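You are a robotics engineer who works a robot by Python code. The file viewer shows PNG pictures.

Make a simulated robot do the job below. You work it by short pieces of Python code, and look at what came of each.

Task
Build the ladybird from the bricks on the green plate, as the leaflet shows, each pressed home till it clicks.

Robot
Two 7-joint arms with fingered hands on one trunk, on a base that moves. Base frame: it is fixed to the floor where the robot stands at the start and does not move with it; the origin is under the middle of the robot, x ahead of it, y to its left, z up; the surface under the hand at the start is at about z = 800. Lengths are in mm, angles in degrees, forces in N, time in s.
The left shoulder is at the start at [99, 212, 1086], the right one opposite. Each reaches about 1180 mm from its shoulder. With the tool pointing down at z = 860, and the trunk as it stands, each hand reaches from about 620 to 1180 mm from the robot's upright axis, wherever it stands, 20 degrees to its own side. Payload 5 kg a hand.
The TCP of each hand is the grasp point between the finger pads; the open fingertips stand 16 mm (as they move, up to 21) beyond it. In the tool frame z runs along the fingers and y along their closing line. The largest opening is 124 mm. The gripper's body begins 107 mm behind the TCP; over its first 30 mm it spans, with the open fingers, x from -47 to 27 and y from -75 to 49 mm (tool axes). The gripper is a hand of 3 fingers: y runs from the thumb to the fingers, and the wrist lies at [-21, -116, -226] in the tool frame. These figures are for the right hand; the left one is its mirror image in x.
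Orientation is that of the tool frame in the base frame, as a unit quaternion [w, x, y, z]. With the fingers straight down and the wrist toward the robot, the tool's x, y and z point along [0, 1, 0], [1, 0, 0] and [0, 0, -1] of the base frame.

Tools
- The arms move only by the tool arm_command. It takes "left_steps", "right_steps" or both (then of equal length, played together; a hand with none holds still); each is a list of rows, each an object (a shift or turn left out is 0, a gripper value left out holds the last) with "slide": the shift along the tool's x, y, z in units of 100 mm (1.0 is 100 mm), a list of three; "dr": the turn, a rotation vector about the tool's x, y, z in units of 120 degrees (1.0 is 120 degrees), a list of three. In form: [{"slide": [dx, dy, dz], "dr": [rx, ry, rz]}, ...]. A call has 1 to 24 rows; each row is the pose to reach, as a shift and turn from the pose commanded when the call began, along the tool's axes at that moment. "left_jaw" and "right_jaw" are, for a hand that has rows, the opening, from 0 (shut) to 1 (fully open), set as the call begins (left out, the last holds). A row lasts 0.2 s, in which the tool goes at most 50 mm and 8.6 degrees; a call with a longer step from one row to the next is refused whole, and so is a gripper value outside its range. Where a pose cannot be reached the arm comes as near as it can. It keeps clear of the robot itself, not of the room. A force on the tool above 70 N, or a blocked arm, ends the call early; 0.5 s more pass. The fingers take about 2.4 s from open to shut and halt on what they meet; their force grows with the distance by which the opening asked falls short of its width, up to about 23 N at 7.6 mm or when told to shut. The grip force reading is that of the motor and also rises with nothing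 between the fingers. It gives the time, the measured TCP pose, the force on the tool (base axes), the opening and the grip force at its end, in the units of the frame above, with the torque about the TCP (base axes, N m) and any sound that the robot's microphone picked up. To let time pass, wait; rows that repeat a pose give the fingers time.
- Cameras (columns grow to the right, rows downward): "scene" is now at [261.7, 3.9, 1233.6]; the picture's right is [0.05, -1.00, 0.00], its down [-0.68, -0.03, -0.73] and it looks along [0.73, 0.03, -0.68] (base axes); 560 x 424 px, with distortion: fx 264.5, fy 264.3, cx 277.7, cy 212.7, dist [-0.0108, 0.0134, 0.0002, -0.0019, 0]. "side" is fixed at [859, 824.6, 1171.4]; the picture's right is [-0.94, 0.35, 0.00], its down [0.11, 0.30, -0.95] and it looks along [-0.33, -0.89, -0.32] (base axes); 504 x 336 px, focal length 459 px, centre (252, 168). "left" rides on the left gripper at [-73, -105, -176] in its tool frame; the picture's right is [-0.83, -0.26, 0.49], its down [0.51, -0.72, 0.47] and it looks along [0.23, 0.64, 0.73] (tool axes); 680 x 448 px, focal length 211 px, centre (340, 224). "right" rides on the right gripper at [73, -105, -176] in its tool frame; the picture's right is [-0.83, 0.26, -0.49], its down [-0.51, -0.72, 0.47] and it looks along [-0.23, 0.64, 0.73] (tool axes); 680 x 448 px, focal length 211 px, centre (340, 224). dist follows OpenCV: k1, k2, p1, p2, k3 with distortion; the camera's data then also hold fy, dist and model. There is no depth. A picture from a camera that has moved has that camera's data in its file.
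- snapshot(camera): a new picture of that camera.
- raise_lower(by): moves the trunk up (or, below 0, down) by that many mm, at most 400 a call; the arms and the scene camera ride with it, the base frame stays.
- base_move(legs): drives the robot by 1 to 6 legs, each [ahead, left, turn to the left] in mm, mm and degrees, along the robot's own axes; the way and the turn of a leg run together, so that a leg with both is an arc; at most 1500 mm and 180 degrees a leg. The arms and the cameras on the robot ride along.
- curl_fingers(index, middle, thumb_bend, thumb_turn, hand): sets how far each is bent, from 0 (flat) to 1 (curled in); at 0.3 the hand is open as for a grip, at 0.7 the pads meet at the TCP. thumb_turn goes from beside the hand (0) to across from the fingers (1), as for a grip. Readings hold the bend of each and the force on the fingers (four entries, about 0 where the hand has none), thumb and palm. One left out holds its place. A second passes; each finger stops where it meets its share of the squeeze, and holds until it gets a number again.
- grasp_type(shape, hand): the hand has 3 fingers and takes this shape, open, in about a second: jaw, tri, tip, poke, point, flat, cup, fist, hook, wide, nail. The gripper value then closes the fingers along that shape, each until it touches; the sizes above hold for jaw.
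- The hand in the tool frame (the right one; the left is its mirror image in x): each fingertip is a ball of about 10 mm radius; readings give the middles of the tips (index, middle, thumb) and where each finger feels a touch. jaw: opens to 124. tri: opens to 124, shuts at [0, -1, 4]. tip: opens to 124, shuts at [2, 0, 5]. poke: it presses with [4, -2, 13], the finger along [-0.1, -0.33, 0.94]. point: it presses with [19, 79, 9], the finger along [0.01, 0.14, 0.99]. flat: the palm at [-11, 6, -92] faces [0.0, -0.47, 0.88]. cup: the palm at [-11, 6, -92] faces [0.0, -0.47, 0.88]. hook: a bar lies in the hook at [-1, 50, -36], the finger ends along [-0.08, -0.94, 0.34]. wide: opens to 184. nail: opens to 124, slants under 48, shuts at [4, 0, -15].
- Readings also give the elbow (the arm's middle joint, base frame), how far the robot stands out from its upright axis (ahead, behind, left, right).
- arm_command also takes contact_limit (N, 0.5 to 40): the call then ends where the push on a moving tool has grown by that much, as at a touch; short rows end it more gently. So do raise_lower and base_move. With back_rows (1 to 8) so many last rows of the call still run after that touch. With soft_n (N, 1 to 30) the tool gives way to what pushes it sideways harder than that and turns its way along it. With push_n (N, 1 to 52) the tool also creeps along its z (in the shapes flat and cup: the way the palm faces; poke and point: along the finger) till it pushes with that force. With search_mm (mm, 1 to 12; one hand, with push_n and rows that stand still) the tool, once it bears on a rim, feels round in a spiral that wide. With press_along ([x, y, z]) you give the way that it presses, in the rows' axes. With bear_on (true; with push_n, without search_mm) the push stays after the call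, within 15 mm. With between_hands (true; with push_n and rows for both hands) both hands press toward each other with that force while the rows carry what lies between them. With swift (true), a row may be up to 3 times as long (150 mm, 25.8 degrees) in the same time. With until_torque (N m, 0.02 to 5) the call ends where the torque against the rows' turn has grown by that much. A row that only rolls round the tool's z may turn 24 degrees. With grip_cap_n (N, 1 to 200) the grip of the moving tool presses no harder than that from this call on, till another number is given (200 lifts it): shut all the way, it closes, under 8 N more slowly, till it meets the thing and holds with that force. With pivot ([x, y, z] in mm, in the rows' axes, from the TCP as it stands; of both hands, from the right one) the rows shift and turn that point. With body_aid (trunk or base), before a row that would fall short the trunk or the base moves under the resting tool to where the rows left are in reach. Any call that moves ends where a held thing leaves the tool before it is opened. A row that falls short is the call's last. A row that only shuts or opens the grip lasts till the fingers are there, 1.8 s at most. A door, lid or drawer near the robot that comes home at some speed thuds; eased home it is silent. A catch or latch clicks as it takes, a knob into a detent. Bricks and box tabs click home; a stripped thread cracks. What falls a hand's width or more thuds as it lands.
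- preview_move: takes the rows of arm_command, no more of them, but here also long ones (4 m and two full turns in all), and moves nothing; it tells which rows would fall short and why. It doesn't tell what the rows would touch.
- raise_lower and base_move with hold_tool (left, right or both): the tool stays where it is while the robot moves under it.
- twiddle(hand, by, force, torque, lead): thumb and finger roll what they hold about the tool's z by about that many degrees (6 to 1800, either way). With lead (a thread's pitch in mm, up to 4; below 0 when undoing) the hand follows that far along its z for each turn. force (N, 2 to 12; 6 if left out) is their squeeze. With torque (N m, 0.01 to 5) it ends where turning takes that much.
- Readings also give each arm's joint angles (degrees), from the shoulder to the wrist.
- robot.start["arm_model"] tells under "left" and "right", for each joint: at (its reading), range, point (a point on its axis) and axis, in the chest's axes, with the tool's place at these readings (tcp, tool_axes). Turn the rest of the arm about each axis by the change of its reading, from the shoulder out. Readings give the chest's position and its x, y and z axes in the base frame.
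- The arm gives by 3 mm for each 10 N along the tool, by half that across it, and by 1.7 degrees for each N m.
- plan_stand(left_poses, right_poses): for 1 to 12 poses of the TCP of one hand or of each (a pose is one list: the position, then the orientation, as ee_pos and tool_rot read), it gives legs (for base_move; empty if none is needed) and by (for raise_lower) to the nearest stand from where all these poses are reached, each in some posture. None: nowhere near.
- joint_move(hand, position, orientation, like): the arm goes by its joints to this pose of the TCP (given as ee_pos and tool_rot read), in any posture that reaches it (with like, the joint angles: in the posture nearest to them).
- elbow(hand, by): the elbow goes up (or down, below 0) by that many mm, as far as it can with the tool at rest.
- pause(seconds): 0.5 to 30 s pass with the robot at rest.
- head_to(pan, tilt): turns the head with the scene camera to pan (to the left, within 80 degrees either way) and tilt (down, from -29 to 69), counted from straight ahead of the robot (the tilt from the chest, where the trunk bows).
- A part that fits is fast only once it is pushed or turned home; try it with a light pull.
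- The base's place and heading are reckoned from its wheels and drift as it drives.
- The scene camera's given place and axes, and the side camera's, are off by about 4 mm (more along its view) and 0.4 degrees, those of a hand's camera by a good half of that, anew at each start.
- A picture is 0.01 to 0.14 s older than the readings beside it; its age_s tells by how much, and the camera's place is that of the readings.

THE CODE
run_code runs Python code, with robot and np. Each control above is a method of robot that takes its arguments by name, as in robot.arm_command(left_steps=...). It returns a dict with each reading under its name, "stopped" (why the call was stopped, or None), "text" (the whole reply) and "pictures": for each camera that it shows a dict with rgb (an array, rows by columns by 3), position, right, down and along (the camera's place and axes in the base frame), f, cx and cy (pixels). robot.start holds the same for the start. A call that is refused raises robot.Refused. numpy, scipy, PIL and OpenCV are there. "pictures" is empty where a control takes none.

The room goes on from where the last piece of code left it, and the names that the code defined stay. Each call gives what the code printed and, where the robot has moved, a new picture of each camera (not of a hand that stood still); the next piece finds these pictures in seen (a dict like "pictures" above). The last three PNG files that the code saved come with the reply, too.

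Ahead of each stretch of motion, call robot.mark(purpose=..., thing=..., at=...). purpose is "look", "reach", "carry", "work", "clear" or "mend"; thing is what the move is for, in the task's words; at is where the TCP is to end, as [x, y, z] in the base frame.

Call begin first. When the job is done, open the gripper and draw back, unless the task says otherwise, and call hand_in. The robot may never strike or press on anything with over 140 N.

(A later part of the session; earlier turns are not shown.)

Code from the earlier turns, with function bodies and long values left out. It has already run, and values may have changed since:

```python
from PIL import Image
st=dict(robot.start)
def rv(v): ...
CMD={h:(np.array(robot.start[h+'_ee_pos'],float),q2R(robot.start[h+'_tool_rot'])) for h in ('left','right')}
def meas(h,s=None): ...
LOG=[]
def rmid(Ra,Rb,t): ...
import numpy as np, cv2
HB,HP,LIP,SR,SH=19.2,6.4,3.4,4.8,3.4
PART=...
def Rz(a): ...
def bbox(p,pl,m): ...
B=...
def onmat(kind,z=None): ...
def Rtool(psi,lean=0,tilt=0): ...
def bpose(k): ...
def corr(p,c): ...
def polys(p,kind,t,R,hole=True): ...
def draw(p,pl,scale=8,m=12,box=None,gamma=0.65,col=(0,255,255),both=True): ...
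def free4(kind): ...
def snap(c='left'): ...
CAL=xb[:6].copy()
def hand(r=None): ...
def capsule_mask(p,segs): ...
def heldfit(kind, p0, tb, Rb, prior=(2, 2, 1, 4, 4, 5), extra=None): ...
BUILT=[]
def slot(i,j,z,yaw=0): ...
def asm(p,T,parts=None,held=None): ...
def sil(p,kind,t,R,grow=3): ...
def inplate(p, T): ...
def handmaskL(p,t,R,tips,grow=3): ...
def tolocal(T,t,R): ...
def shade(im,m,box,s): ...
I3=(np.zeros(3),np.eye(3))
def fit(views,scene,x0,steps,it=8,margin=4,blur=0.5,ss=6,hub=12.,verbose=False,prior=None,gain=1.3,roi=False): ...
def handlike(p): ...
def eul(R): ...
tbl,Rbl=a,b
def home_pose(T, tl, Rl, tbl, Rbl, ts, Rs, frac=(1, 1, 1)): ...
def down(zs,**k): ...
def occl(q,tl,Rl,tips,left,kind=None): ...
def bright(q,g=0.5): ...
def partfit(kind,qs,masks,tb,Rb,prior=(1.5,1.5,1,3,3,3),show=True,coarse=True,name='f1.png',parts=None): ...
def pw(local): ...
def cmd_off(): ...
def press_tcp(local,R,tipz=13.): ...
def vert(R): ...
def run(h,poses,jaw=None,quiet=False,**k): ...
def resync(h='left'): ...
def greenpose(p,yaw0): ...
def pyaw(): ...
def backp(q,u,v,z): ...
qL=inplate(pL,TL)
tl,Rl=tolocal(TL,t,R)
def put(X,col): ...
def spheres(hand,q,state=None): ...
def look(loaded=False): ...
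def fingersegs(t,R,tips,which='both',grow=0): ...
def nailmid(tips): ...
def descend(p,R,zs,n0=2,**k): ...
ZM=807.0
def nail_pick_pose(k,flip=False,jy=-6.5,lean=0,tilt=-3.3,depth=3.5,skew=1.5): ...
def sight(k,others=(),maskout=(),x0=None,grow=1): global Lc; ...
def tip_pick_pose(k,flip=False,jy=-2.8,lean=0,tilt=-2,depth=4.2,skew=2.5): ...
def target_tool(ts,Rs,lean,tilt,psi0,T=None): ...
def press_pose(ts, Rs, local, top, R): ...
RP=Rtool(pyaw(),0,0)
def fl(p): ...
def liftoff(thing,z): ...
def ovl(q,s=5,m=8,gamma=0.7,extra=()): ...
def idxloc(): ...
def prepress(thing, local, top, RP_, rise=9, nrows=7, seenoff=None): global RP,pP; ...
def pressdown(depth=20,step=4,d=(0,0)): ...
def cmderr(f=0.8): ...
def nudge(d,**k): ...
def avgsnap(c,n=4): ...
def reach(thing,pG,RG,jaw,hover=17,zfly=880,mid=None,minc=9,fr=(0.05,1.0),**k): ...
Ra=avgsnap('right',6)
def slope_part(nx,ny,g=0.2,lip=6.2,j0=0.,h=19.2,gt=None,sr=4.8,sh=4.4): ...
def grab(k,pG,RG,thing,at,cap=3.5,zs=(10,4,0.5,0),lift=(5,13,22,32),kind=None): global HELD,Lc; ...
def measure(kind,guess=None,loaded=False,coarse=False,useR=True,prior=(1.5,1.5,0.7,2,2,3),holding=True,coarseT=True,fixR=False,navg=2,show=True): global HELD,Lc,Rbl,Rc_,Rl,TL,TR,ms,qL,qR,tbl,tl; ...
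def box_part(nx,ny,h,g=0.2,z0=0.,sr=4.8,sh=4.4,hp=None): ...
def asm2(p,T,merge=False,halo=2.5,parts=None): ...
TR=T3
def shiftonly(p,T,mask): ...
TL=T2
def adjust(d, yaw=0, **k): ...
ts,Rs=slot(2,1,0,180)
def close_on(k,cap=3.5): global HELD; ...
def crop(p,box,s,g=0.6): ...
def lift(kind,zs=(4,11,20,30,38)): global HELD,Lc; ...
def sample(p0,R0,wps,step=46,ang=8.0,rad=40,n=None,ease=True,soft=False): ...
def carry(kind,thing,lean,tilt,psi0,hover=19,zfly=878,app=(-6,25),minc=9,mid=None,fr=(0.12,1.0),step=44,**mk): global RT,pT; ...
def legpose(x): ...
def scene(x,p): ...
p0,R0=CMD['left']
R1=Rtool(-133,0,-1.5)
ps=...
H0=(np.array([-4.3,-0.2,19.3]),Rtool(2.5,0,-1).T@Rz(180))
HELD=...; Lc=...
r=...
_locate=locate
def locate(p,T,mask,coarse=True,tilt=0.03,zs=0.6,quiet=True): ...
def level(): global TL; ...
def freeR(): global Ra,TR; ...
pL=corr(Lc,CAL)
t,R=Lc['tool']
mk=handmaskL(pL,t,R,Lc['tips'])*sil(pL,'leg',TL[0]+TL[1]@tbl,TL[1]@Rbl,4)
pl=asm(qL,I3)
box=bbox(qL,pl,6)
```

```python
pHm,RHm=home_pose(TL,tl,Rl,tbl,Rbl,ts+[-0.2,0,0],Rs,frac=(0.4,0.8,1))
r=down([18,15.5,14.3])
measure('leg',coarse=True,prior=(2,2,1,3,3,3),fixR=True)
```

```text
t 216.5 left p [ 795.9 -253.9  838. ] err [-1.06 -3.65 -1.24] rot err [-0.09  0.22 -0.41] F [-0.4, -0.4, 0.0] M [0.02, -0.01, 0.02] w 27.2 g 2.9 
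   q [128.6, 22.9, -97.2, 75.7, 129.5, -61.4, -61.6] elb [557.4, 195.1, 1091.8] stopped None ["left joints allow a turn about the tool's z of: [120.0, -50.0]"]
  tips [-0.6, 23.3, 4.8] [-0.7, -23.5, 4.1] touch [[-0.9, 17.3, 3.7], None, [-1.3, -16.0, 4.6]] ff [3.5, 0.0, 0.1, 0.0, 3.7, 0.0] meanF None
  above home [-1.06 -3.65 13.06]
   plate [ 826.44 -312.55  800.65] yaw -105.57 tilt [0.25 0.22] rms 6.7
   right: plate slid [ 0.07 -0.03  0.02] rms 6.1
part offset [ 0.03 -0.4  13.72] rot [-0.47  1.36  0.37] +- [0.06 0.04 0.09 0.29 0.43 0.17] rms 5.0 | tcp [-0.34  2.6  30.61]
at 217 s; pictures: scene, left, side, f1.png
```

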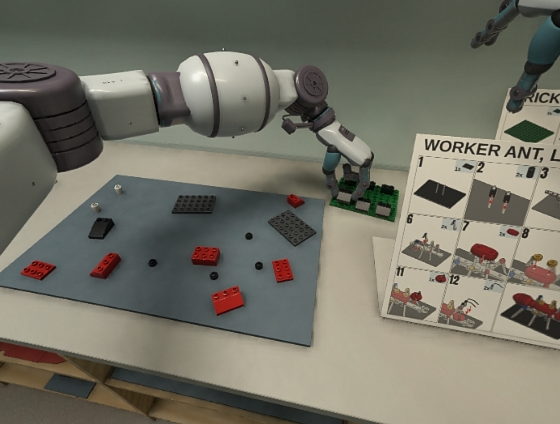

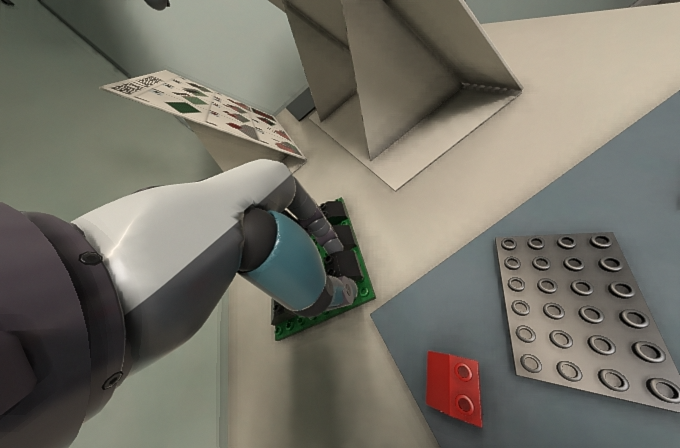

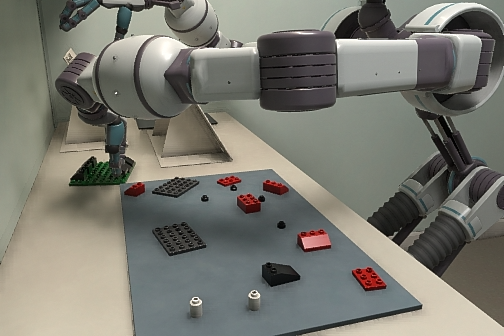

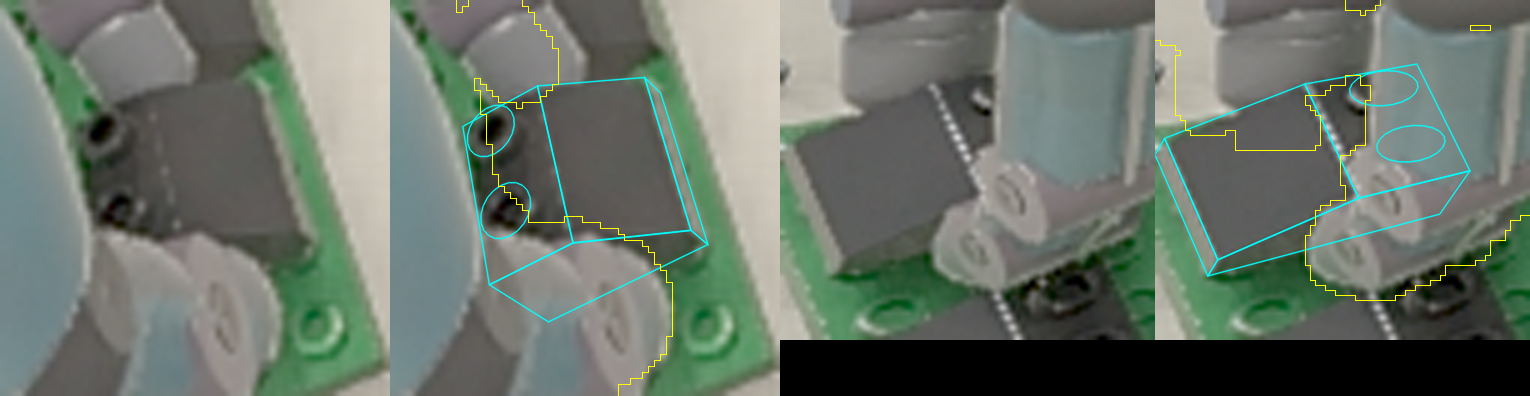

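```python
r=adjust([0,0,0.6],0,jaw=0.275)
measure('leg',guess=(ts+[0,0,4.5],Rs@rv([np.radians(3),0,0])),holding=False,prior=(2.5,2.5,1.5,7,4,5))
```

```text
t 218.0 left p [ 795.6 -254.3  838. ] err [-1.36 -4.05 -1.84] rot err [ 0.02  0.21 -0.41] F [1.2, 0.2, 0.4] M [0.03, 0.02, -0.01] w 31.1 g 0.0 
   q [128.7, 22.9, -97.2, 75.7, 129.5, -61.4, -61.5] elb [555.8, 199.0, 1094.9] stopped None ["left joints allow a turn about the tool's z of: [120.0, -50.0]"]
  tips [-1.1, 26.9, 4.3] [0.3, -27.3, 3.5] touch None ff [0.1, 0.1, 0.0, 0.0, 0.0, 0.0] meanF None
   plate [ 826.03 -313.2   799.85] yaw -105.57 tilt [0.22 0.21] rms 6.6
   right: plate slid [-0.03 -0.05  0.05] rms 6.1
part offset [ 0.4  -0.45  4.64] rot [-4.99  0.28 -0.39] +- [0.07 0.05 0.09 0.37 0.4  0.21] rms 5.1 | tcp [-0.62  2.57 31.77]
at 218 s; pictures: scene, left, side, f1.png
```

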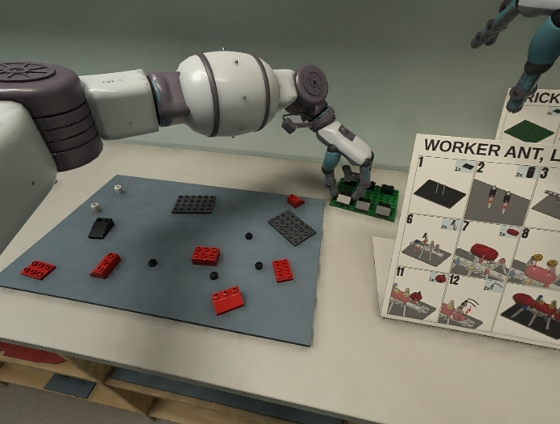

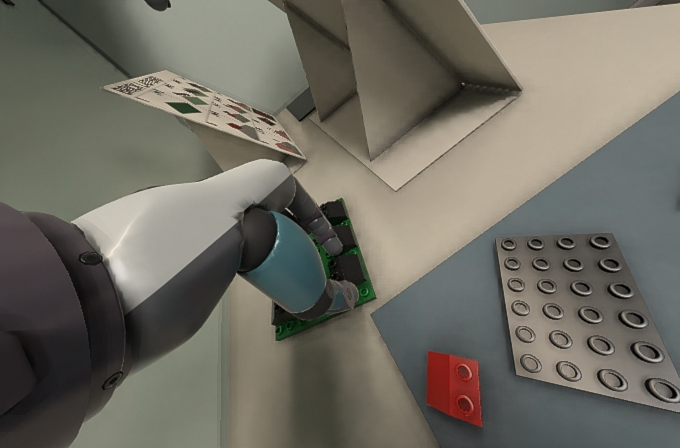

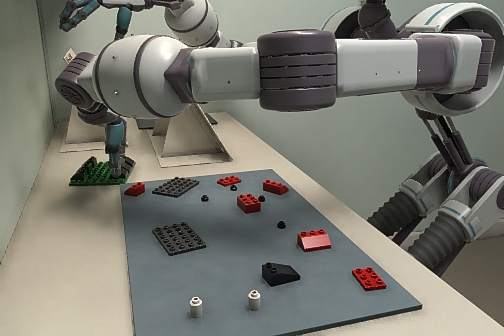

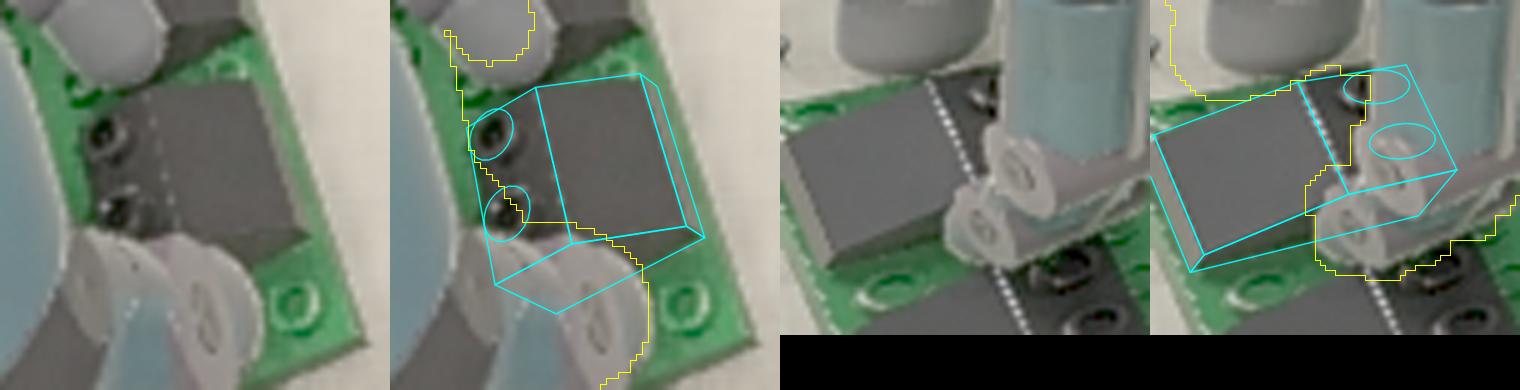

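```python
r=prepress('leg 6 (black slope)',(2.0,-5.0),HB,Rtool(pyaw(),0,0),rise=11)
```

```text
touch pose [ 804.82 -246.    846.3 ] err [-1.5  -3.78  0.  ]
2 rows {'ant': (89, 7), 'lb': (234, 5), 'wall': (84, 10), 'shelf': (185, 12), 'bracket2': (119, 15)} right arm 211 elbow z 1107 q [130.  22. -98.  74. 128. -64. -63.] ikerr 0.2
t 221.0 left p [ 803.9 -249.6  845.2] err [-0.92 -3.6  -4.1 ] rot err [ 0.47  0.05 -0.18] F [-0.4, 0.3, 0.8] M [-0.01, 0.01, -0.02] w 0.1 g 6.1 
   q [130.3, 21.0, -98.4, 73.6, 127.9, -64.6, -62.3] elb [557.7, 184.6, 1109.9] stopped None ["left joints allow a turn about the tool's z of: [110.0, -230.0]"]
  tips [-4.4, 5.8, 5.5] [1.0, -11.4, 3.7] touch None ff [0.0, 0.0, 0.1, 0.0, 0.0, 0.0] meanF None
index at [ 1.4  -5.07 33.52]
at 221 s; pictures: scene, left, side
```

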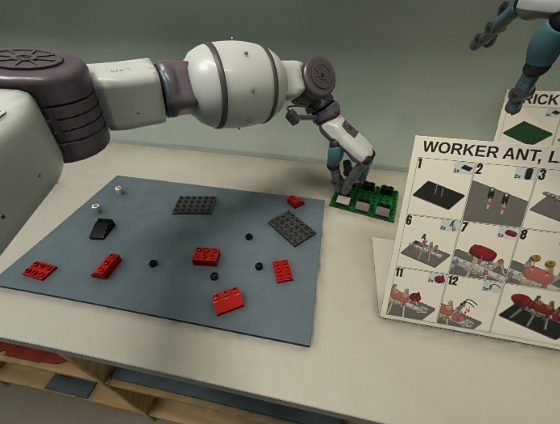

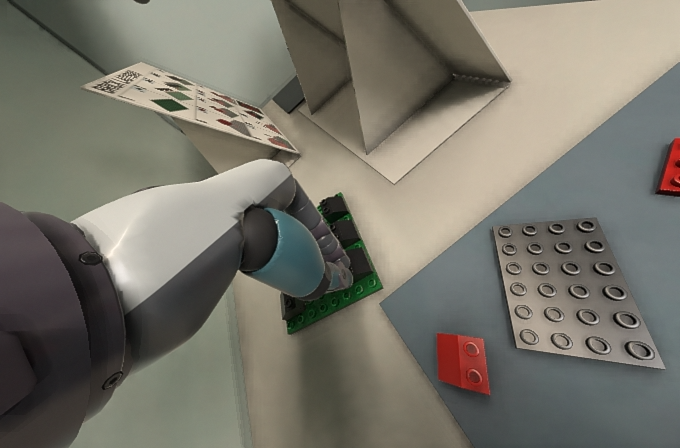

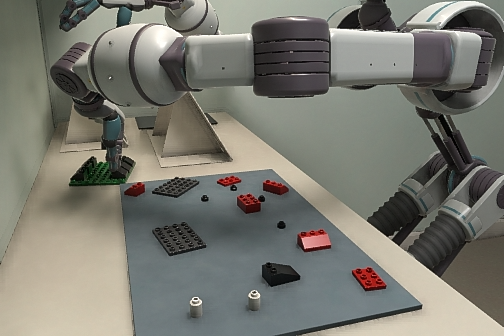

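```python
p0,R0=CMD['left']; dj=Rz(pyaw())@np.array([0,-1.5,0])
r=run('left',[(p0+dj*s+[0,0,z],RP) for z,s in ((-3,0.2),(-7,0.7),(-11,1),(-15,1),(-20,1))]); hand(r); print(idxloc())
measure('leg',guess=(ts+[0,0,1],Rs),holding=False,loaded=True,prior=(2.5,2.5,2,5,4,5))
```

```text
t 224.4 left p [ 801.5 -249.1  842.2] err [-1.88 -3.5  12.9 ] rot err [-0.13 -0.1   0.05] F [-1.9, 3.8, 27.8] M [-0.02, 0.11, 0.0] w 0.1 g 5.2 
   q [129.4, 21.1, -97.8, 73.7, 127.2, -64.1, -62.3] elb [560.2, 182.5, 1105.8] stopped None ["left joints allow a turn about the tool's z of: [110.0, -60.0]", 'heard: click']
  tips [-4.1, 4.2, 5.4] [0.7, -10.4, 5.1] touch [[-4.0, 3.5, 11.3], None, [0.0, -4.3, 7.6]] ff [26.5, 0.1, 0.0, 0.0, 16.2, 0.1] meanF None
[ 2.78 -2.98 30.65]
   plate [ 826.43 -312.7   800.43] yaw -105.37 tilt [0.22 0.21] rms 6.5
   right: plate slid [-1.28  0.72  0.05] rms 6.4
part offset [-0.5  -0.18  0.96] rot [ 0.83  1.92 -0.  ] +- [0.07 0.06 0.13 0.41 0.41 0.21] rms 6.3 | tcp [-6.17  7.29 35.19]
at 224 s; pictures: scene, left, side, f1.png
```

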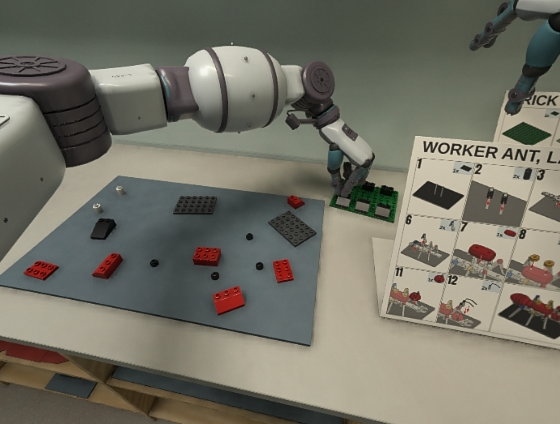

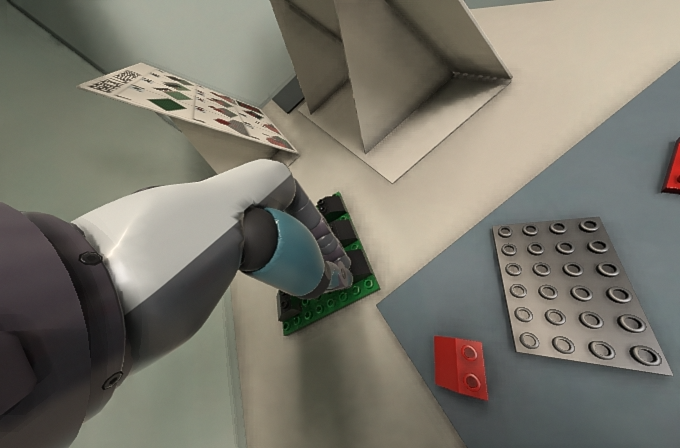

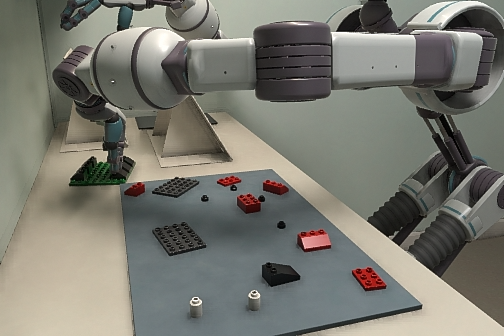

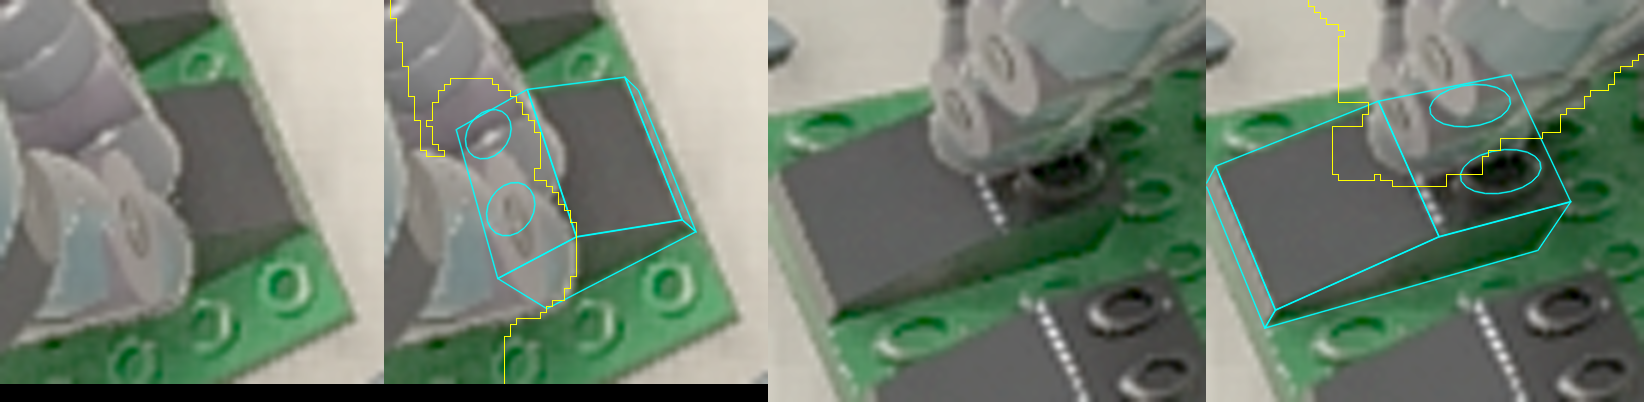

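```python
BUILT.append(('leg',ts,Rs))
for d in LOG:
    if d.get('left_shape') in('nail','jaw'): print(d['t'],d['left_shape'],d['left_ee_pos'],'w',d['left_grip_width'],'g',d['left_grasp_force'],d['left_bend'],d['left_fingertips'][0],d['left_fingertips'][2],d.get('left_touch'),d['left_contact_force'])
print([(d['left_grip_width'],d['left_bend']) for d in LOG if d.get('left_shape')=='tip'][:12])
```

```text
4.5 jaw [817.9, 272.7, 1064.9] w 123.5 g 0.2 [0.3, 0.3, 0.3, 0.97] [-9.2, 70.9, 4.2] [-0.2, -71.9, 1.2] None [0.3, -0.2, 0.2]
6.6 jaw [817.9, 272.9, 1064.9] w 123.5 g 0.1 [0.3, 0.3, 0.3, 0.97] [-9.2, 70.9, 4.2] [-0.2, -71.9, 1.2] None [0.6, 0.8, -0.4]
10.0 jaw [817.8, 272.9, 1065.0] w 123.5 g 0.0 [0.3, 0.3, 0.3, 0.97] [-9.2, 70.9, 4.2] [-0.2, -71.9, 1.2] None [0.6, -0.4, -0.4]
30.4 nail [773.1, -46.6, 858.2] w 123.2 g 0.0 [0.3, 0.93, 0.3, 0.97] [0.0, 69.6, 2.3] [-0.3, -72.0, 2.5] None [0.6, -0.4, 0.0]
32.9 nail [773.1, -46.6, 858.2] w 42.5 g 0.1 [0.67, 0.93, 0.48, 1.0] [-3.4, 31.4, -14.7] [-3.6, -32.3, -16.9] None [0.0, -0.9, -0.1]
33.4 nail [773.1, -46.6, 858.2] w 42.8 g 0.0 [0.67, 0.93, 0.48, 1.0] [-3.4, 31.4, -14.7] [-3.6, -32.3, -16.9] None [-0.3, 0.8, 0.7]
66.6 nail [859.4, -397.6, 869.1] w 114.0 g 0.1 [0.33, 0.94, 0.32, 0.97] [-0.7, 64.8, 5.4] [-0.5, -68.5, 2.7] None [0.9, 0.4, -0.3]
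70.0 nail [833.2, -399.5, 831.3] w 16.2 g 0.0 [0.73, 0.93, 0.5, 1.0] [-6.1, 18.0, -13.7] [-3.1, -18.1, -16.4] None [0.1, 0.3, -0.3]
71.9 nail [835.3, -399.7, 824.5] w 16.4 g 0.0 [0.73, 0.93, 0.5, 1.0] [-5.7, 17.1, -15.0] [-3.1, -18.1, -16.4] [[-6.9, 10.9, -5.9], None, None] [-1.8, 0.6, 4.7]
74.0 nail [834.7, -399.9, 820.5] w 24.3 g 0.1 [0.72, 0.93, 0.5, 1.0] [-4.6, 22.5, -14.7] [-3.0, -21.8, -16.8] [[-7.4, 15.7, -4.4], None, [-9.9, -14.8, -6.8]] [0.2, 0.4, 4.3]
75.7 nail [834.2, -398.6, 820.8] w 19.8 g 4.7 [0.72, 0.99, 0.5, 1.0] [-5.0, 19.9, -14.9] [-3.4, -19.8, -16.4] [[-3.9, 12.0, -7.6], None, [-2.6, -11.4, -7.4]] [-2.2, 0.0, 0.6]
78.8 nail [866.4, -361.4, 821.9] w 17.4 g 3.7 [0.73, 0.99, 0.5, 1.0] [-4.9, 17.0, -15.3] [-3.3, -18.2, -18.2] None [0.7, 0.8, 0.7]
79.3 nail [866.4, -361.4, 822.2] w 15.0 g 3.3 [0.73, 0.98, 0.5, 1.0] [-5.1, 16.3, -14.5] [-2.8, -17.1, -18.3] [[-10.8, 10.0, -5.7], None, [-10.9, -10.0, -7.9]] [0.0, 0.8, 0.5]
82.2 nail [706.4, -19.4, 852.7] w 24.0 g 0.1 [0.72, 0.93, 0.5, 1.0] [-3.6, 22.2, -14.0] [-2.4, -22.2, -17.8] None [0.4, -0.2, 0.2]
84.3 nail [706.4, -17.1, 818.9] w 24.4 g 0.1 [0.71, 0.93, 0.5, 1.0] [-4.4, 23.2, -13.7] [-2.8, -23.4, -17.4] None [1.6, -1.2, 0.7]
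84.8 nail [706.4, -16.0, 819.0] w 24.3 g 0.1 [0.71, 0.93, 0.5, 1.0] [-4.4, 23.2, -13.7] [-2.8, -23.4, -17.4] None [0.3, -0.3, 1.4]
85.4 nail [707.2, -18.5, 824.1] w 24.1 g 0.1 [0.72, 0.93, 0.5, 1.0] [-4.4, 22.1, -13.5] [-2.8, -23.4, -17.4] None [-0.1, -0.2, -0.4]
88.1 nail [707.3, -18.5, 824.1] w 0.3 g 6.5 [0.76, 1.0, 0.55, 1.0] [-7.4, 4.4, -15.7] [-3.7, -7.6, -16.5] None [0.2, -0.4, 0.3]
89.4 nail [705.1, -19.3, 845.7] w 31.1 g 0.0 [0.71, 0.93, 0.5, 1.0] [-4.0, 25.1, -14.7] [-3.7, -26.6, -15.6] None [0.3, -1.0, 0.3]
91.0 nail [692.7, -25.6, 816.4] w 31.1 g 0.0 [0.71, 0.93, 0.5, 1.0] [-4.0, 25.1, -14.7] [-3.7, -26.6, -15.6] None [-0.7, 0.0, -0.3]
92.3 nail [693.9, -25.8, 819.2] w 21.0 g 4.8 [0.73, 0.97, 0.5, 1.0] [-5.5, 17.1, -16.0] [-3.7, -21.1, -17.1] [[-7.8, 12.8, -11.4], None, [-4.9, -13.5, -6.9]] [0.2, 0.2, 5.7]
92.8 nail [693.8, -25.7, 819.2] w 19.2 g 5.3 [0.74, 0.99, 0.5, 1.0] [-5.5, 17.1, -16.0] [-3.7, -21.1, -17.1] None [-1.4, 0.4, 4.0]
94.1 nail [692.3, -25.8, 839.6] w 11.3 g 2.9 [0.74, 0.98, 0.5, 1.0] [-4.1, 14.4, -14.7] [-2.8, -17.0, -17.1] [[-7.3, 12.3, -7.0], None, [-7.3, -10.3, -6.3]] [-0.6, 0.4, 0.2]
95.6 nail [691.8, -25.7, 821.8] w 0.0 g 3.8 [0.75, 0.93, 0.54, 1.0] [-5.8, 7.8, -13.7] [-2.4, -11.7, -16.3] None [-0.2, 0.4, 1.2]
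96.5 nail [693.8, -24.7, 821.7] w 36.4 g 0.1 [0.7, 0.93, 0.5, 1.0] [-4.2, 27.8, -15.3] [-2.8, -28.9, -15.4] None [-0.4, -0.1, 0.5]
98.6 nail [673.4, -42.8, 825.7] w 37.8 g 0.1 [0.69, 0.93, 0.5, 1.0] [-4.4, 28.8, -13.2] [-2.1, -30.1, -15.7] None [-0.4, 0.6, -0.7]
99.5 nail [673.7, -43.6, 815.5] w 37.8 g 0.0 [0.69, 0.93, 0.5, 1.0] [-4.4, 28.8, -13.2] [-2.1, -30.1, -15.7] None [0.1, -0.5, -0.1]
100.7 nail [672.9, -43.7, 816.4] w 22.8 g 3.2 [0.72, 0.95, 0.5, 1.0] [-5.2, 20.1, -13.8] [-3.0, -24.1, -16.9] [[0.7, 14.2, -7.0], None, [1.8, -16.8, -6.2]] [1.5, 0.7, 6.0]
101.9 nail [674.1, -43.8, 828.8] w 9.6 g 0.1 [0.74, 0.93, 0.5, 1.0] [-6.0, 12.2, -14.2] [-3.5, -17.9, -17.0] None [-0.1, 0.4, -0.1]
103.0 nail [672.6, -43.7, 857.3] w 35.9 g 0.1 [0.7, 0.93, 0.5, 1.0] [-4.1, 28.2, -13.8] [-2.4, -29.4, -15.2] None [-0.6, -0.5, 0.7]
[(116.5, [0.31, 0.9, 0.3, 0.97]), (116.5, [0.31, 0.93, 0.3, 0.97]), (116.5, [0.31, 0.93, 0.3, 0.97]), (116.5, [0.31, 0.93, 0.3, 0.97]), (56.1, [0.54, 0.93, 0.49, 1.0]), (54.5, [0.52, 0.93, 0.52, 1.0]), (54.0, [0.52, 0.93, 0.53, 1.0]), (13.8, [0.61, 0.93, 0.64, 1.0]), (11.9, [0.69, 0.95, 0.65, 1.0]), (50.7, [0.53, 0.93, 0.56, 1.0]), (117.1, [0.31, 0.93, 0.34, 0.97]), (49.4, [0.53, 0.93, 0.54, 1.0])]
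at 224 s; pictures: none, as the robot has not moved
```

```python
PART['grey']=box_part(6,4,6.0,0.15,0.,4.8,4.7,hp=6.4); PART['top']=box_part(3,2,6.0,0.15,0.,4.8,4.7,hp=6.4); PART['brick']=box_part(3,2,18.6,0.1,0.,4.8,4.9,hp=19.2)
liftoff('leg 6 (black slope)',862)
tb,Rb=bpose('grey2'); RG=Rtool(B['grey2'][3]-90,0,-1.2); pG=tb+[0,0,17.3]-RG@np.array([-0.3,-0.8,0]); print(pG)
r=reach('grey plate (head half)',pG,RG,0.63,hover=20,fr=(0.1,0.95))
def sightp(k,maskout=(),grow=0):
    global Lc
    Lc=look(); Lc['rgb']=avgsnap('left',2)['rgb']; t,R=Lc['tool']; p=corr(Lc,CAL); m=handmaskL(p,t,R,Lc['tips'],grow); pb=bright(p,0.7); kind=B[k][0]
    for o in maskout: m=m*sil(p,B[o][0],*bpose(o),2)
    x,e,s_=fit([(pb,m)],onmat(kind),B[k][1:],[.8,.8,1],blur=1.4,hub=30,margin=5,ss=4)
    x,e,s_=fit([(pb,m)],free4(kind),np.r_[x[:2],ZM,x[2]],[.35,.35,.35,.4],it=10,ss=4,margin=3,prior=[3,3,0.5,3])
    print(k,x,'was',np.round(B[k][1:],1),'rms',round(e,1),'tool-cmd',t-CMD['left'][0]); B[k][1:]=[float(x[0]),float(x[1]),float(x[3])]
    pl=free4(kind)(x,p); box=bbox(p,pl,10); s=int(max(3,min(9,700//max(box[2]-box[0],box[3]-box[1])))); Image.fromarray(shade(draw(p,pl,s,box=box,gamma=0.55),m,box,s)).save('f1.png')
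if r: sightp('grey2'); freeR()
```

```text
[ 684.39 -133.23  824.32]
10 rows {'ant': (54, 5), 'lb': (249, 5), 'wall': (108, 10), 'shelf': (123, 13), 'bracket2': (132, 10)} right arm 221 elbow z 1126 q [ 154.   41. -126.  121.   70.  -34.   48.] ikerr 0.2
t 227.9 left p [ 684.4 -134.2  843. ] err [ 0.01 -0.97 -1.32] rot err [-0.19  0.06 -0.24] F [-0.2, -0.2, -0.6] M [0.02, 0.02, 0.03] w 77.6 g 0.2 
   q [148.1, 43.7, -118.3, 120.8, 69.9, -39.7, 44.8] elb [449.9, 352.0, 1201.6] stopped None ["left joints allow a turn about the tool's z of: [200.0, -160.0]"]
  tips [0.0, 49.2, 5.4] [0.4, -50.3, 3.8] touch None ff [0.1, 0.1, 0.0, 0.0, 0.1, 0.0] meanF None
grey2 [ 683.45 -130.76  807.23   46.69] was [ 683.6 -132.9   46.5] rms 5.6 tool-cmd [-0.24 -0.94 -1.13]
   plate [ 827.09 -315.48  802.23] yaw -106.08 tilt [0.1  0.21] rms 6.1
at 228 s; pictures: scene, left, side, f1.png
```

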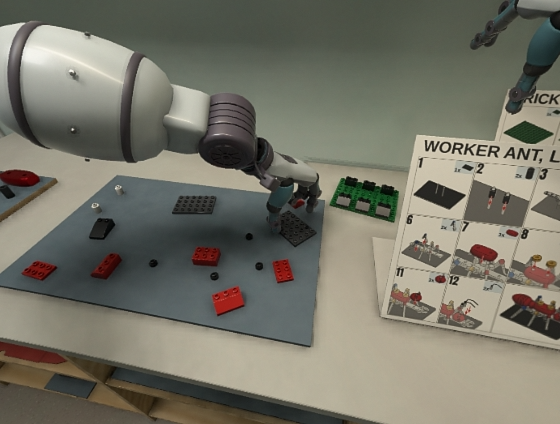

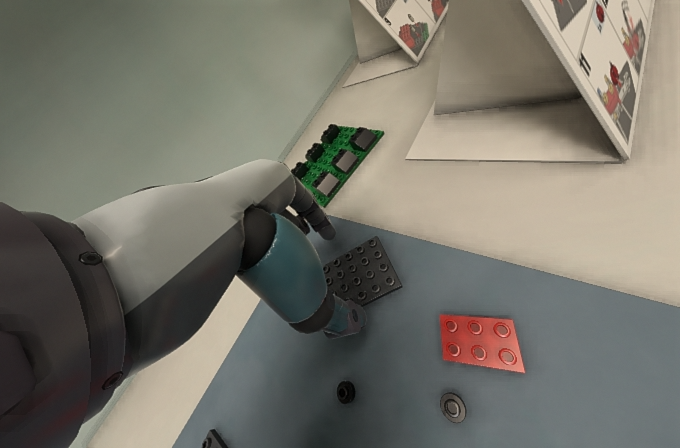

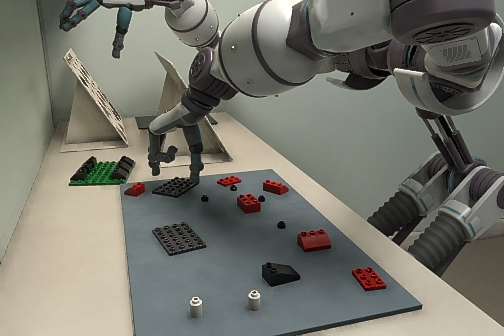

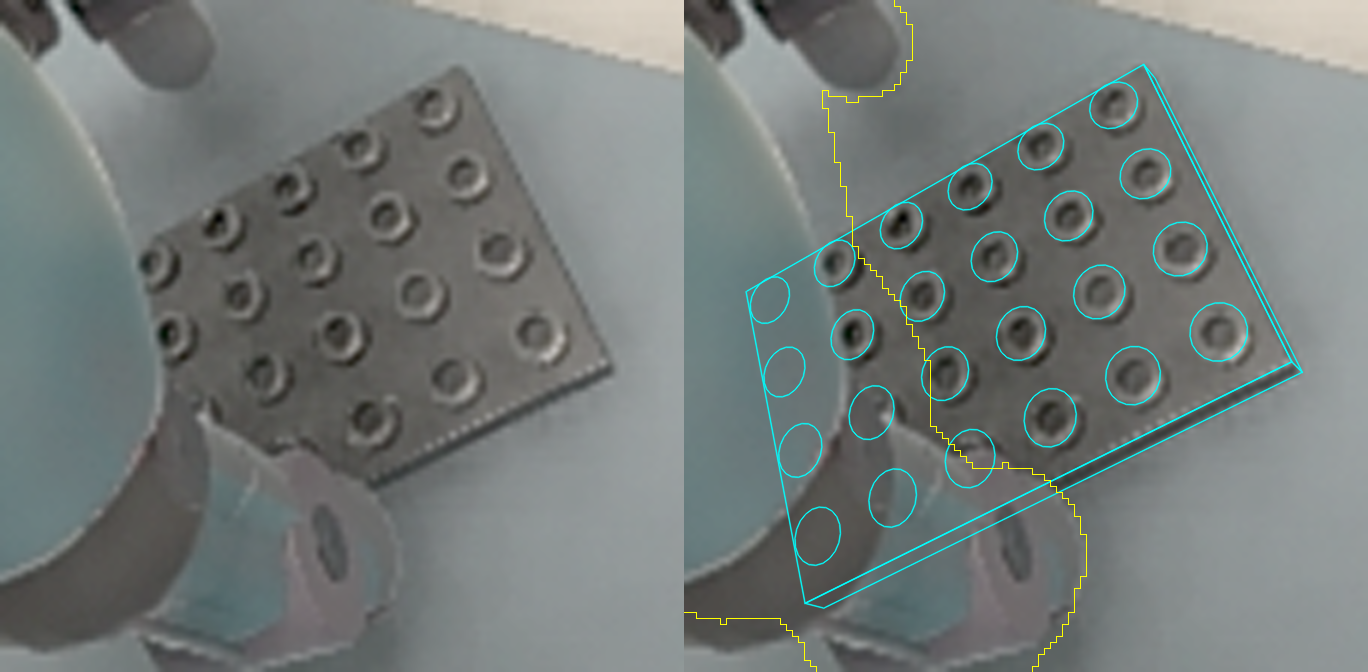

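```python
tb,Rb=bpose('grey2'); RG=Rtool(B['grey2'][3]-90+0.3,0,-1.0); pG0=tb+[0,0,16.3]-RG@np.array([0.0,-0.6,0]); pG=pG0-cmderr(0.9); print(pG)
r=descend(pG,RG,[12,5,1.5,0]); print('from ideal',meas('left')[0]-pG0)
```

```text
[ 684.11 -130.33  824.33]
t 229.1 left p [ 682.9 -132.9  824.3] err [-1.21 -2.57 -0.03] rot err [ 0.45  0.13 -0.32] F [-0.7, -0.1, 4.5] M [0.14, 0.25, 0.04] w 77.6 g 0.0 
   q [146.6, 43.4, -119.2, 120.6, 67.2, -39.7, 46.4] elb [453.4, 347.9, 1197.0] stopped None ["left joints allow a turn about the tool's z of: [200.0, -130.0]"]
  tips [0.0, 49.2, 5.4] [0.4, -50.3, 3.8] touch None ff [0.1, 0.0, 0.0, 0.0, 0.1, 0.1] meanF None
  above target [-1.21 -2.57 -0.03]
from ideal [-0.99 -1.73  0.99]
at 229 s; pictures: scene, left, side
```

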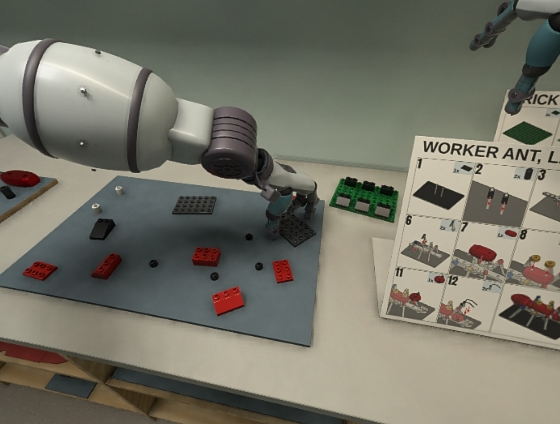

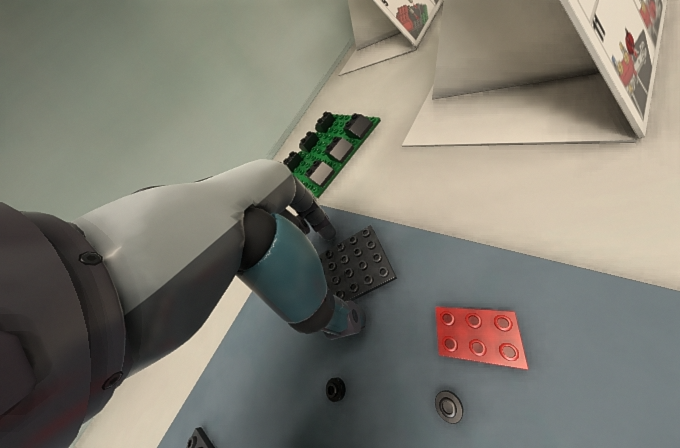

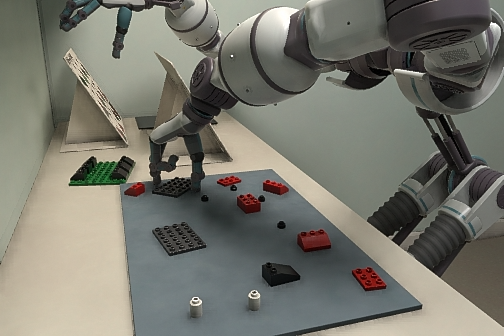

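```python
RG=Rtool(B['grey2'][3]-90+0.3,0,0.4); pG=pG+[0.9,1.3,0.0]
r=run('left',[(pG,RG)]); hand(r)
r,mid=close_on('grey2',cap=3)
sightp('grey2')
```

```text
t 229.6 left p [ 683.4 -133.2  824.4] err [-1.61 -4.17  0.07] rot err [ 0.01  0.21 -0.43] F [-0.4, 0.5, 2.9] M [-0.11, -0.09, -0.03] w 77.5 g 0.1 
   q [146.9, 43.0, -119.4, 119.9, 69.7, -39.8, 44.8] elb [456.7, 347.4, 1198.5] stopped None ["left joints allow a turn about the tool's z of: [200.0, -130.0]"]
  tips [0.0, 49.2, 5.4] [0.4, -50.3, 3.8] touch None ff [0.0, 0.1, 0.0, 0.1, 0.0, 0.1] meanF None
t 231.1 left p [ 683.9 -131.7  823.6] err [-1.11 -2.67 -0.73] rot err [-0.05  0.06 -0.22] F [1.2, -0.9, 1.9] M [0.03, 0.06, -0.01] w 48.6 g 0.2 
   q [146.9, 43.1, -119.3, 119.9, 69.6, -39.9, 44.9] elb [453.8, 346.7, 1197.7] stopped None ["left joints allow a turn about the tool's z of: [200.0, -130.0]"]
  tips [-0.2, 31.9, 5.2] [0.2, -35.9, 2.3] touch [[0.5, 31.5, 10.6], None, None] ff [0.7, 0.1, 0.0, 0.0, 0.1, 0.0] meanF [0.26, -0.14, 4.34]
held at [-0.6  -0.61 16.94] tips mid [ 0.   -2.    3.75] apart 67.9
grey2 [ 683.59 -130.95  806.95   46.46] was [ 683.5 -130.8   46.7] rms 5.5 tool-cmd [-0.59 -1.77 -0.4 ]
at 231 s; pictures: scene, left, side, f1.png
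```

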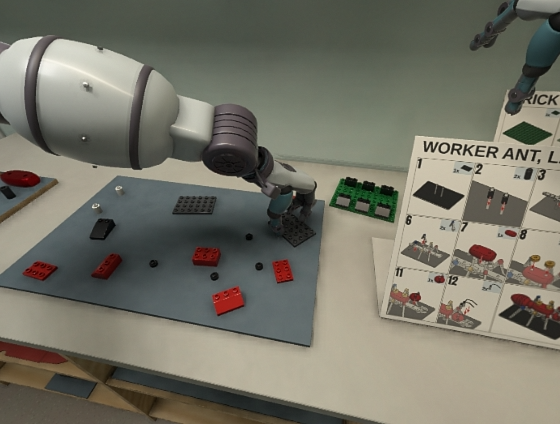

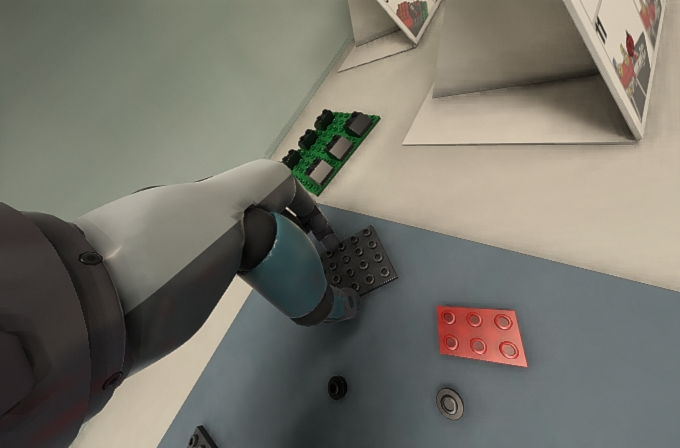

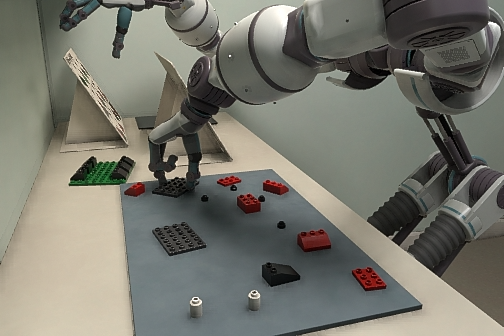

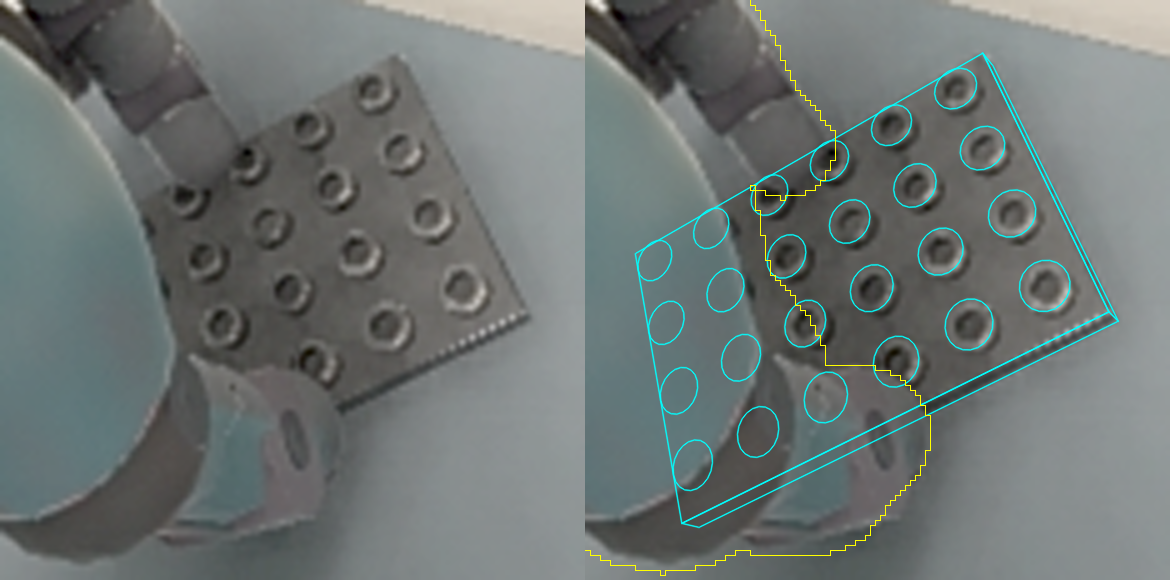

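```python
ts,Rs=slot(7,4,HB,90)
robot.mark(purpose='carry',thing='grey plate (head half)',at=fl(pw(ts)+[0,0,25]))
p0,R0=CMD['left']
r=run('left',[(p0+[0,0,z],R0) for z in (1,3,6,10,14)]); hand(r)
pL=snap('left'); Image.fromarray(crop(pL,(290,205,420,335),7)).save('a.png')
pSd=avgsnap('side',3); Image.fromarray(crop(pSd,(135,150,225,210),10)).save('b.png')
```

```text
t 232.5 left p [ 683.6 -131.6  836.2] err [-1.41 -2.57 -2.13] rot err [-0.1   0.16 -0.22] F [0.0, -0.2, -0.6] M [0.01, 0.0, 0.01] w 41.5 g 3.4 
   q [147.8, 43.3, -118.7, 119.9, 71.6, -40.5, 43.7] elb [450.8, 347.6, 1205.3] stopped None ["left joints allow a turn about the tool's z of: [200.0, -160.0]"]
  tips [-0.7, 30.2, 4.7] [-0.6, -30.6, 2.7] touch [[7.2, 31.6, 15.1], None, [6.9, -32.4, 14.4]] ff [2.2, 0.0, 0.0, 0.1, 2.4, 0.1] meanF None
at 232 s; pictures: scene, left, side, a.png, b.png
```

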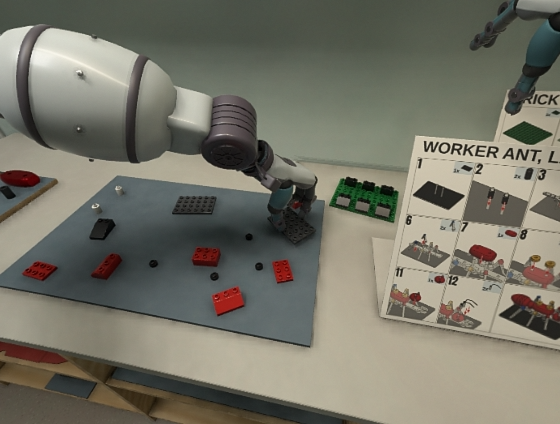

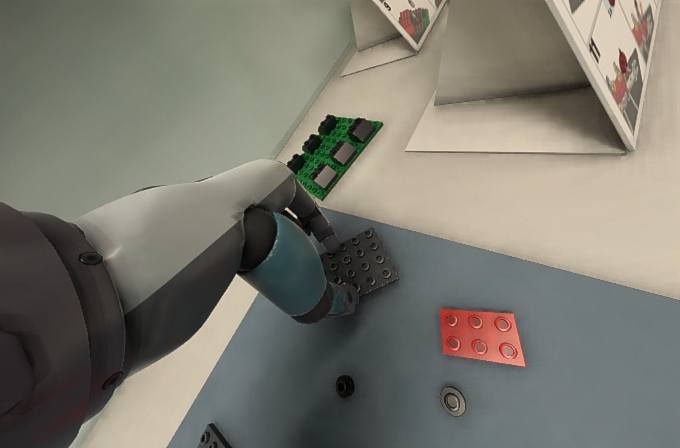

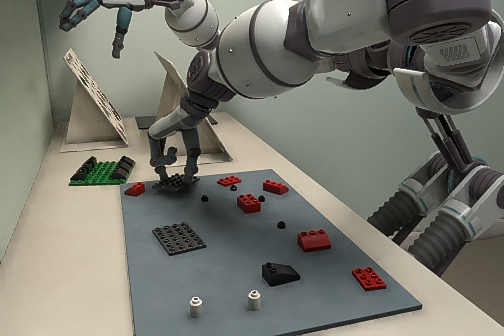

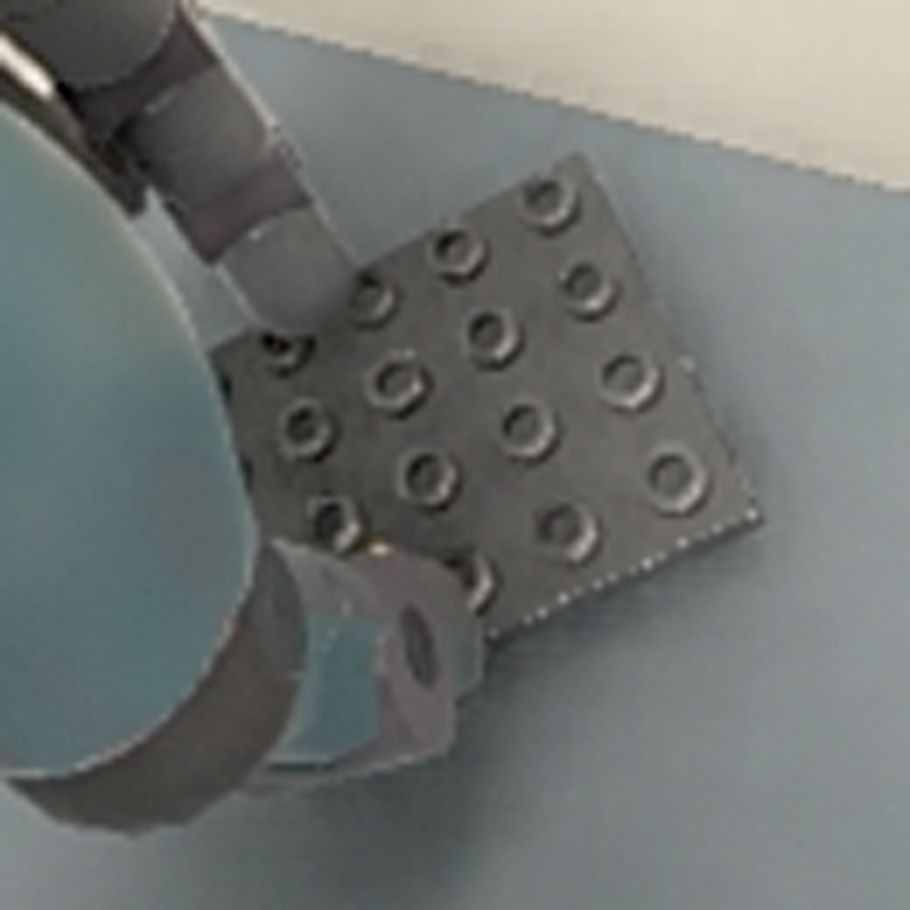

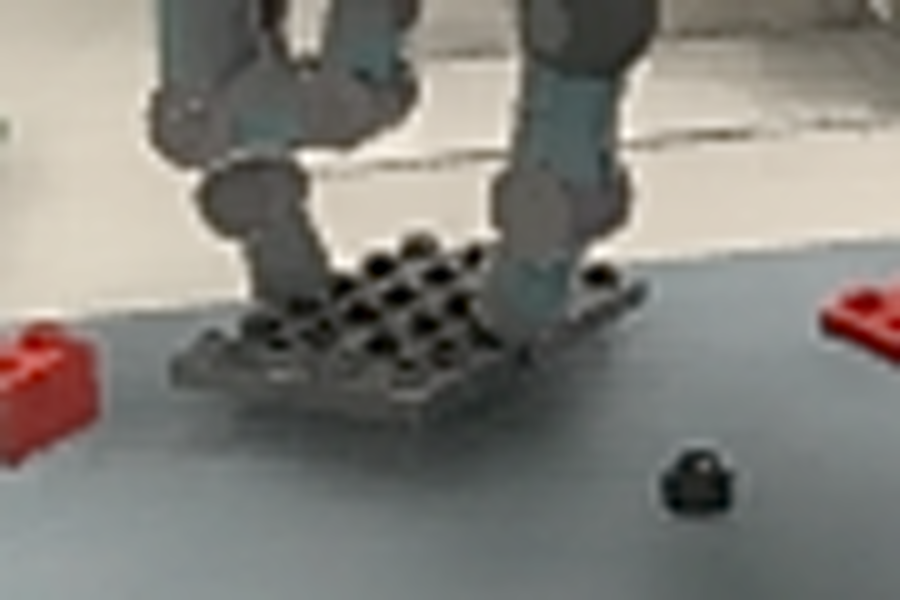

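```python
Lc=look(); Lc['rgb']=avgsnap('left',3)['rgb']; t,R=Lc['tool']; pL=corr(Lc,CAL); m=handmaskL(pL,t,R,Lc['tips'],0); pb=bright(pL,0.7); pSb=bright(pSd,0.7)
mSd=capsule_mask(pSd,fingersegs(t,R,Lc['tips'],grow=2))
tb0=t+R@HELD[0]; Rb0=R@HELD[1]
def gp(x): return tb0+x[:3],Rb0@rv(np.radians(x[3:6]))
res=[]
for pit in (-8,-4,0,4,8):
    x,e,s_=fit([(pb,m)],lambda x,p:polys(p,'grey',*gp(x)),np.r_[0,0,-1,0,pit,0],[.6,.6,.6,1,1,1],blur=1.1,it=8,ss=3,hub=25,margin=4,prior=[2,2,3,3,10,3])
    x,e,s_=fit([(pb,m)],lambda x,p:polys(p,'grey',*gp(x)),x,[.3,.3,.3,.5,.5,.4],it=8,ss=4,margin=3,prior=[2,2,3,3,10,3]); res.append((e,x)); print(round(e,2),x)
x=min(res,key=lambda v:v[0])[1]; tb,Rb=gp(x); print('in tool',R.T@(tb-t),'touch in plate frame',[Rb.T@(t+R@np.array(c)-tb) for c in st['left_touch'] if c],'tips',[Rb.T@(t+R@np.array(c)-tb) for c in (Lc['tips'][0],Lc['tips'][2])])
pl=polys(pL,'grey',tb,Rb); Image.fromarray(draw(pL,pl,6,box=bbox(pL,pl,8),gamma=0.55)).save('a.png')
pl=polys(pSd,'grey',tb+2.2*np.array(pSd['down'])-1.2*np.array(pSd['right']),Rb); Image.fromarray(draw(pSd,pl,10,box=bbox(pSd,pl,8),gamma=0.55)).save('b.png')
```

```text
5.37 [ 0.27  0.25 -1.75 -0.96 -2.9  -0.39]
5.37 [ 0.28  0.25 -1.75 -1.01 -2.9  -0.36]
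5.35 [ 0.31  0.26 -1.75 -0.99 -3.   -0.32]
5.37 [ 0.26  0.28 -1.7  -0.93 -2.95 -0.35]
5.38 [ 0.2   0.32 -1.59 -0.92 -2.96 -0.31]
in tool [-0.19 -0.55 18.69] touch in plate frame [array([  7.76, -32.18,   2.41]), array([ 7.14, 31.79,  4.66])] tips [array([  0.43, -31.08,  13.25]), array([ 0.29, 29.66, 16.71])]
at 232 s; pictures: a.png, b.png
```

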